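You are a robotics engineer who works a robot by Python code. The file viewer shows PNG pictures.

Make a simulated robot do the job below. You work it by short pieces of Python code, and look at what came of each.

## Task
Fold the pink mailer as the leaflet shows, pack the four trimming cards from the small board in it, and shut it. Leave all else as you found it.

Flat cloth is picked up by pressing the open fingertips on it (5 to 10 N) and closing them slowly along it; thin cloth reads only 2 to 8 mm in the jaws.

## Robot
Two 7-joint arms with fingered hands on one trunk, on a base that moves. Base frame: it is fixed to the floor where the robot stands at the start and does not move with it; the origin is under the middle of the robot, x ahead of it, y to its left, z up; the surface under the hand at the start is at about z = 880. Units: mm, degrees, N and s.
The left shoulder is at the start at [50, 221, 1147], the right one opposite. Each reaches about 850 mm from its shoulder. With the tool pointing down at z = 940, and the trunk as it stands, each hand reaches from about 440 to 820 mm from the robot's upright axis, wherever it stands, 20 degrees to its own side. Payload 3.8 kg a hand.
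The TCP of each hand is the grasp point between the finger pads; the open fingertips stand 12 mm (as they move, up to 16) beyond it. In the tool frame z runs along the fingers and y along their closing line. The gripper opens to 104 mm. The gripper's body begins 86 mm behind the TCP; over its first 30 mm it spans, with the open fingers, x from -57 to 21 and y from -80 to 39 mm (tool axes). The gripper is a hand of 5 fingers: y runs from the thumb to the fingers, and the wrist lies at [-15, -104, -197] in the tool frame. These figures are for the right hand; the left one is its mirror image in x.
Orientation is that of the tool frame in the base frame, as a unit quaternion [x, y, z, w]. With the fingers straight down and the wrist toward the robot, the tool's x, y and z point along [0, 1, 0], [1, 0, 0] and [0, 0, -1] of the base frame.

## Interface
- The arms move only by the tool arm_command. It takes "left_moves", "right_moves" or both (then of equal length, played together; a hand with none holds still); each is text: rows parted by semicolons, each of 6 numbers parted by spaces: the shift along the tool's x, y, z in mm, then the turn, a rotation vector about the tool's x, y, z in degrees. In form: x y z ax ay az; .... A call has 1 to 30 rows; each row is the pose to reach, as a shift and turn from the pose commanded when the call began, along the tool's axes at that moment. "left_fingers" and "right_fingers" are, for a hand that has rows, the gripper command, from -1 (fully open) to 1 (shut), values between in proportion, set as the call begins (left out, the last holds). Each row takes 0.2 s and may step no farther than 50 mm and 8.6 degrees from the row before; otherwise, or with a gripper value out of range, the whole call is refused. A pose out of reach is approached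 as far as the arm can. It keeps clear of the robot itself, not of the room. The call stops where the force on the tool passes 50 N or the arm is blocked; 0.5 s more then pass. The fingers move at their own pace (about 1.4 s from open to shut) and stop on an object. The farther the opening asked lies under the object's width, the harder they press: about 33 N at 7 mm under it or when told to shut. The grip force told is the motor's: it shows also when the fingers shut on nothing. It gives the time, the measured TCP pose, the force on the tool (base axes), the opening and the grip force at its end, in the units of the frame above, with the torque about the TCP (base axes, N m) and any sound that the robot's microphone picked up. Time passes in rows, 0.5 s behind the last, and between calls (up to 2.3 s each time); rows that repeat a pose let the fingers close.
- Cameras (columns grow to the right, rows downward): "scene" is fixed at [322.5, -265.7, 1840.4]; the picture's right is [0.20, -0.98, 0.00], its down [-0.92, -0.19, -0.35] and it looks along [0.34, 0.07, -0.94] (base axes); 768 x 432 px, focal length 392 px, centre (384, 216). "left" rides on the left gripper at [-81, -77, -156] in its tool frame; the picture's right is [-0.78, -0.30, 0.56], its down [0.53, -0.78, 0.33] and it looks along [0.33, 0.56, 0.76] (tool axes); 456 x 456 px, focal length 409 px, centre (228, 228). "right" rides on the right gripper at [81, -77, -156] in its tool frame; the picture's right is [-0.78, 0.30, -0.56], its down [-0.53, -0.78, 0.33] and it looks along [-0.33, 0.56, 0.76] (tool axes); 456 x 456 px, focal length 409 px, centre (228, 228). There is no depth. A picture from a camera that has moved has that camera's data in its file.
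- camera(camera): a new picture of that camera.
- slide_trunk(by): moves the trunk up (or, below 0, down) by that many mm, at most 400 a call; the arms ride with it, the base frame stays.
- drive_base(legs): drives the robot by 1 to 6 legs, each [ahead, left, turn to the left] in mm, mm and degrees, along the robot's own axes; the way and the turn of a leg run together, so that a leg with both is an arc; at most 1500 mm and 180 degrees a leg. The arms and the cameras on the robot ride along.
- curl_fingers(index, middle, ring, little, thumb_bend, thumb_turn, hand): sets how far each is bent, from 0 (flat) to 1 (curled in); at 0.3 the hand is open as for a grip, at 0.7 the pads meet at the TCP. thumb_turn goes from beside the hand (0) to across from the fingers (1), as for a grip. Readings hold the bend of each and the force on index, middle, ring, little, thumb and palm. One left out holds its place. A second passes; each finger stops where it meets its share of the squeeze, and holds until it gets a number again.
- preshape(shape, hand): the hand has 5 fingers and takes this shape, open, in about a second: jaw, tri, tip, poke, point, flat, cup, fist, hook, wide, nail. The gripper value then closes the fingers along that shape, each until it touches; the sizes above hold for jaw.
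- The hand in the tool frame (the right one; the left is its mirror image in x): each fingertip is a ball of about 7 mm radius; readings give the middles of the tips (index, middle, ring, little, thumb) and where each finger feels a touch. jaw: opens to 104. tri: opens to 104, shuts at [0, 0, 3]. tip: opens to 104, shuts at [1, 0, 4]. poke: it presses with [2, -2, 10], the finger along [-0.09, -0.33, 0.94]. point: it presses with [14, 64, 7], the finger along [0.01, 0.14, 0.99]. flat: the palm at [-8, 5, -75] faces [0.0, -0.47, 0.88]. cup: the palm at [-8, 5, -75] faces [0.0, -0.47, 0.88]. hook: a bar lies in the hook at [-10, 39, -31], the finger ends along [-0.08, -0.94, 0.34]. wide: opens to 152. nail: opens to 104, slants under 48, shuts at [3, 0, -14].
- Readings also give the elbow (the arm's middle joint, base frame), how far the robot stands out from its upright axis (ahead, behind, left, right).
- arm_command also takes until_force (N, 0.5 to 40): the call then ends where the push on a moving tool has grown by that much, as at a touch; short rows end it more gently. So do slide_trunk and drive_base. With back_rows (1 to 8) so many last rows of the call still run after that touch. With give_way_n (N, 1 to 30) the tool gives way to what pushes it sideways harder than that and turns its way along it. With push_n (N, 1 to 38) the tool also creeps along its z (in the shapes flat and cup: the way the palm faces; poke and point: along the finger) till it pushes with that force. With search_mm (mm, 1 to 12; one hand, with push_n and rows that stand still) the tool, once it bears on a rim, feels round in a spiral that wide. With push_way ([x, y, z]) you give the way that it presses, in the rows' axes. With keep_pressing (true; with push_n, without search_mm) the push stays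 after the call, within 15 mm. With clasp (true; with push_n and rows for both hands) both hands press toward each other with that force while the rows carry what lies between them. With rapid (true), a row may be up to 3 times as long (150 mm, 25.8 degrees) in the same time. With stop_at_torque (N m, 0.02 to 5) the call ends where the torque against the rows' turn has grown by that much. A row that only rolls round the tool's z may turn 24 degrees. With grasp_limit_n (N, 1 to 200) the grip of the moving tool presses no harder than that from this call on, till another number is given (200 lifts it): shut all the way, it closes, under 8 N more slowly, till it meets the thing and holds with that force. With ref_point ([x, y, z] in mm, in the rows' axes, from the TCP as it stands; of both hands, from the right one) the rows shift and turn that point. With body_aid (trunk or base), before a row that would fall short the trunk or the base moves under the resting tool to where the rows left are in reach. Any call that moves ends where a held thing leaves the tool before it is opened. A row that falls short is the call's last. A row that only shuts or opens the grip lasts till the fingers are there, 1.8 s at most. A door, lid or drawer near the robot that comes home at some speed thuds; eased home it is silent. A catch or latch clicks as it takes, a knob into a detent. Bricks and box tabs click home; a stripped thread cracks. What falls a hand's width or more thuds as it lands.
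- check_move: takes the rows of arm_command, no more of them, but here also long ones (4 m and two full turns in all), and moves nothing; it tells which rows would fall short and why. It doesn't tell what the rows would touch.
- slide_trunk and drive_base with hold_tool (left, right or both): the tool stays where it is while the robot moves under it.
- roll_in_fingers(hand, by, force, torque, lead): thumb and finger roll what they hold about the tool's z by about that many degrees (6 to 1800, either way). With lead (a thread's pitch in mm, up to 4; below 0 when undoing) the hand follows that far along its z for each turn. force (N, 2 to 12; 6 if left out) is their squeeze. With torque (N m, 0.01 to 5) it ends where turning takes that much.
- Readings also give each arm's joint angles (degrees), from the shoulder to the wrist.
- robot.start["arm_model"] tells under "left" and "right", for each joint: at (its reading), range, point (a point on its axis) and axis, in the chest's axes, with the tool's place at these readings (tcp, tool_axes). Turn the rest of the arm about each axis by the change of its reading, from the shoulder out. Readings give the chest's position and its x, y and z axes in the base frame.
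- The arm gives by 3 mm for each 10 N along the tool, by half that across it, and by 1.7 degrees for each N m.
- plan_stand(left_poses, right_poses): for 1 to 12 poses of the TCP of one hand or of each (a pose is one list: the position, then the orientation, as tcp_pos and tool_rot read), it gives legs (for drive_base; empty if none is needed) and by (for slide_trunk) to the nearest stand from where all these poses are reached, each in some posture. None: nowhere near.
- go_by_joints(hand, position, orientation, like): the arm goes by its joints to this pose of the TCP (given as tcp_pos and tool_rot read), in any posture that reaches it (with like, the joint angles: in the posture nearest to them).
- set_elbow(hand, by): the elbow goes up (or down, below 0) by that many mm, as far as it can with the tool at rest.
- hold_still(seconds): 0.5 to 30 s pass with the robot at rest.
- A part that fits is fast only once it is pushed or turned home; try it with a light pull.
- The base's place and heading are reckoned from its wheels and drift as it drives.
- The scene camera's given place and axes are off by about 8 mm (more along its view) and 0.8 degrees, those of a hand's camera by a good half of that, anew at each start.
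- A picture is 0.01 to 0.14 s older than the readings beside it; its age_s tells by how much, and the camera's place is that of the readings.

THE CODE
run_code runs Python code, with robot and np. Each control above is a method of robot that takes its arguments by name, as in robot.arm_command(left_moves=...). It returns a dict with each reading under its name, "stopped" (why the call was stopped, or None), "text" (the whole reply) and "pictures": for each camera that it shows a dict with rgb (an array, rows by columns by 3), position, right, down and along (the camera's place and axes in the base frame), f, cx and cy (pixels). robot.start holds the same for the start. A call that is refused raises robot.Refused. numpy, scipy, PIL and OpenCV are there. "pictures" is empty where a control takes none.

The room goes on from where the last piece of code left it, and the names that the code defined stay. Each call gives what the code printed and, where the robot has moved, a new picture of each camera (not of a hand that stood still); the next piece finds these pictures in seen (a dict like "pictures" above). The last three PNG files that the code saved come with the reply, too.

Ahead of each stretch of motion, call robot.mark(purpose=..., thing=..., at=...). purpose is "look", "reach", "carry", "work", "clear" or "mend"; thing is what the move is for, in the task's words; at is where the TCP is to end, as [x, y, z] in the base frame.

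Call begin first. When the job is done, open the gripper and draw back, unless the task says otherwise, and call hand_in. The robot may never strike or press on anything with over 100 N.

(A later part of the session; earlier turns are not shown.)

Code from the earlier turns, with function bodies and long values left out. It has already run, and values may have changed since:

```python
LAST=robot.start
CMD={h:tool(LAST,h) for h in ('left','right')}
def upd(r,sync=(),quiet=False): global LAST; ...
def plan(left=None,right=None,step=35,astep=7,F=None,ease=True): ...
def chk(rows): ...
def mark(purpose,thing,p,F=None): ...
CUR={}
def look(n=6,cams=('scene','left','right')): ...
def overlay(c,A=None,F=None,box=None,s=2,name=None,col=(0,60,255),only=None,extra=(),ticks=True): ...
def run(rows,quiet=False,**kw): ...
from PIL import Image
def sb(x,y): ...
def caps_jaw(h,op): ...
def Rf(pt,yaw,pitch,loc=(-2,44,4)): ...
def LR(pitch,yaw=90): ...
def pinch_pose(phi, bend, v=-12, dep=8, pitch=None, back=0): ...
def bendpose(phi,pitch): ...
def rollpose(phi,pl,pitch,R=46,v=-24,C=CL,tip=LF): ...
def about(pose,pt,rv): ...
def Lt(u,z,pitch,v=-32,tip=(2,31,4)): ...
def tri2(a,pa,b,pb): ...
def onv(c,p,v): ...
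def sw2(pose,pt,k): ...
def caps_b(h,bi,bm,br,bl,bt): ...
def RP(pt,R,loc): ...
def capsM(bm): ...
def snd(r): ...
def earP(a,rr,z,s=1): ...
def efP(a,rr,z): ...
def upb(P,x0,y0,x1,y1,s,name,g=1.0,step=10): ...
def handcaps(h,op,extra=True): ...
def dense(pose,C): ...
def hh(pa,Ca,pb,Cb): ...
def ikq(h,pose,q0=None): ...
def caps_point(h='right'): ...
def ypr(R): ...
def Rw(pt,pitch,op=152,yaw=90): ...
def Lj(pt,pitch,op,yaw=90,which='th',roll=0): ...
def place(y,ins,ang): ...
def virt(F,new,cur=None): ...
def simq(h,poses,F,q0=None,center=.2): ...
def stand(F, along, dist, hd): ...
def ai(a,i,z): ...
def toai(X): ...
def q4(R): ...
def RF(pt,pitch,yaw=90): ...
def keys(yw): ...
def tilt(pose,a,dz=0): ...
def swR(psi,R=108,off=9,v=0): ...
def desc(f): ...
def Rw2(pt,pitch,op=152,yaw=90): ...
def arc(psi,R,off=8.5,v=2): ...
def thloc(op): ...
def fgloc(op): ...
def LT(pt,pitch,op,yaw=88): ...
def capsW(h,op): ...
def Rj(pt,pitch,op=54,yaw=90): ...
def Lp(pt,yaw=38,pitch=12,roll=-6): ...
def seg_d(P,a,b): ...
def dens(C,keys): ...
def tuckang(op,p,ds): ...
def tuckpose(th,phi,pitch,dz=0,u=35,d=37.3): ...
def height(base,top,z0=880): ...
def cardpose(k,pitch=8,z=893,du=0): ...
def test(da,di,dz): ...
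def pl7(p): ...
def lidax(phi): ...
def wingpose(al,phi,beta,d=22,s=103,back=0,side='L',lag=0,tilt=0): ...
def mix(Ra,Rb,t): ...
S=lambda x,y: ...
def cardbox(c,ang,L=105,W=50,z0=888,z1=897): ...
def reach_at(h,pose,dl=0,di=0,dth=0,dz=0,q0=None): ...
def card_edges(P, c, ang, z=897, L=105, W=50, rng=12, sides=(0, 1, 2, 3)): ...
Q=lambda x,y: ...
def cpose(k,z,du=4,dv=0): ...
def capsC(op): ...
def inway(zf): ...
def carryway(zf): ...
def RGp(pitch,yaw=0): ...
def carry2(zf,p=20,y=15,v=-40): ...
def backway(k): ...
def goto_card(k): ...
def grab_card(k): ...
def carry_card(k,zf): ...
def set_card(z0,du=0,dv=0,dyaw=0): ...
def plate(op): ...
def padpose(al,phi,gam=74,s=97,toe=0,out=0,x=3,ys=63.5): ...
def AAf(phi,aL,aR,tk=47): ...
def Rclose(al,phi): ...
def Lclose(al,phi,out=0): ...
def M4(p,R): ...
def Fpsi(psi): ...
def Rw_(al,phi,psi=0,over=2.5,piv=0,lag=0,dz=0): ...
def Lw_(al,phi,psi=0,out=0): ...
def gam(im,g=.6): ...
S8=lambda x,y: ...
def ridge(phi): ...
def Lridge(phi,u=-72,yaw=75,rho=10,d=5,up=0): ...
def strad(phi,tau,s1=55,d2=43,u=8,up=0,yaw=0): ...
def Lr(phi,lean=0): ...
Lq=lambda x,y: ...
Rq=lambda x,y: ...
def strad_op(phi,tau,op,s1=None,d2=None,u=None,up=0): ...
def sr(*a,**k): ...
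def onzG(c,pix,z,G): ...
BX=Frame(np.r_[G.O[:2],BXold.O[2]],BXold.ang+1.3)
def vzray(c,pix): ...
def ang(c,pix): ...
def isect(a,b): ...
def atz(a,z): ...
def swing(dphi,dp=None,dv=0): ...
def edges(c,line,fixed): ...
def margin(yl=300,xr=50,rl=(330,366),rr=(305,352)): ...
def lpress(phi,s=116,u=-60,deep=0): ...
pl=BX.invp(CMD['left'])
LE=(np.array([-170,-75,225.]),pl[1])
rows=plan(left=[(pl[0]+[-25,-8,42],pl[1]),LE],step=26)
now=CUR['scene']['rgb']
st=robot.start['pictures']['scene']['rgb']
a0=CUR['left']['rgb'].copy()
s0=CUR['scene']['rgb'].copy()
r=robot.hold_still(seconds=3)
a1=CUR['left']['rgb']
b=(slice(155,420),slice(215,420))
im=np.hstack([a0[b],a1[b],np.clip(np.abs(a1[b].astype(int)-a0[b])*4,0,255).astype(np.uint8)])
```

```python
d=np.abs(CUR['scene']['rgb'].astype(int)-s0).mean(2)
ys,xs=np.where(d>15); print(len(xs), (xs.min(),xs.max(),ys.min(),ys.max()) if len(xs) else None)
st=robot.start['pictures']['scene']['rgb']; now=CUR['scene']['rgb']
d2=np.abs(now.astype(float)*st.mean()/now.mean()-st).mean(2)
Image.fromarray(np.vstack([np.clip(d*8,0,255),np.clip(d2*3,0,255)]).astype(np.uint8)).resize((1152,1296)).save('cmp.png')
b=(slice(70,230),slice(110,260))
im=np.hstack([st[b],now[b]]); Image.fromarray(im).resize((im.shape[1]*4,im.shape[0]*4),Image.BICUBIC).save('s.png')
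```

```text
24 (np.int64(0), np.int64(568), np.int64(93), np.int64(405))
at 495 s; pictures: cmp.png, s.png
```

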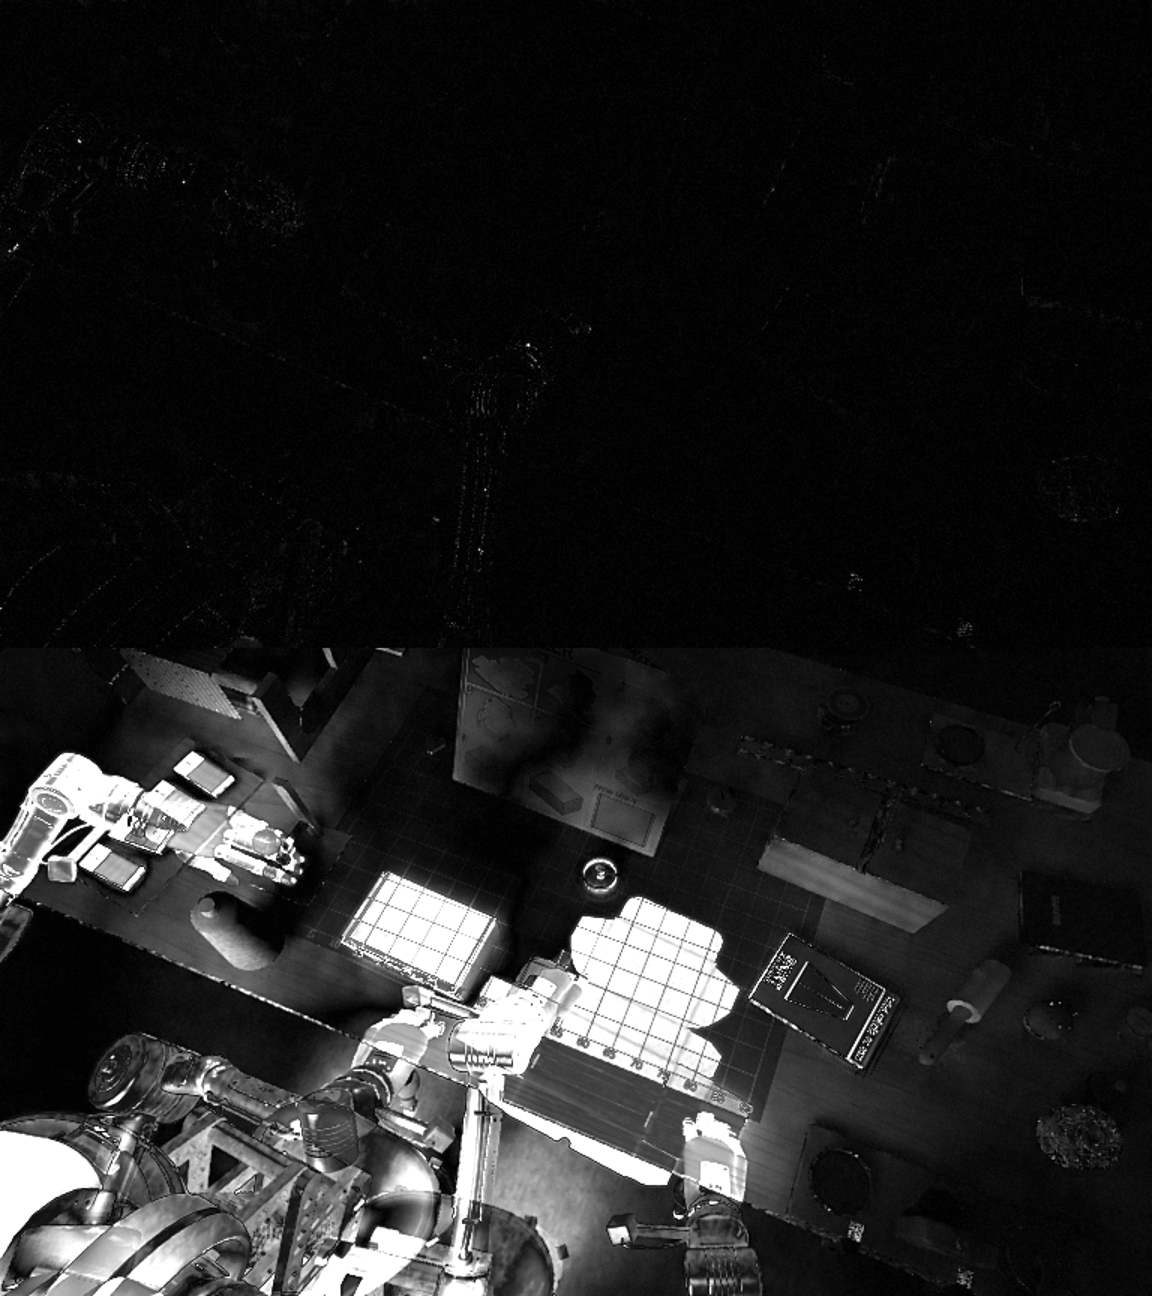

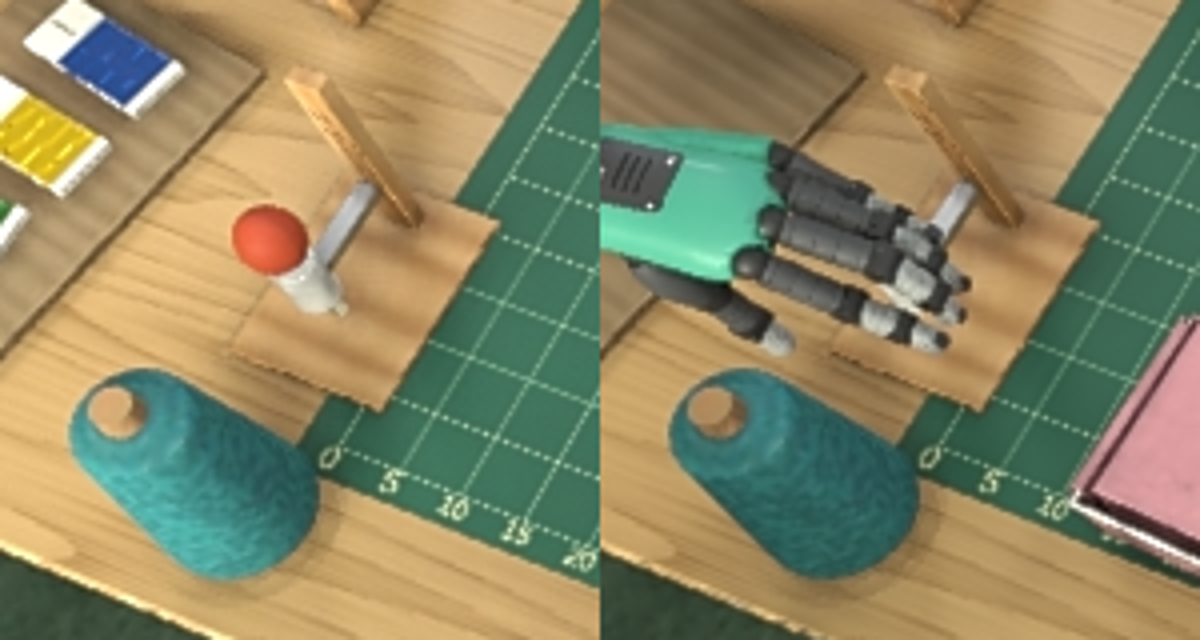

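Request:
hand_in()

```text
Handed in.
```

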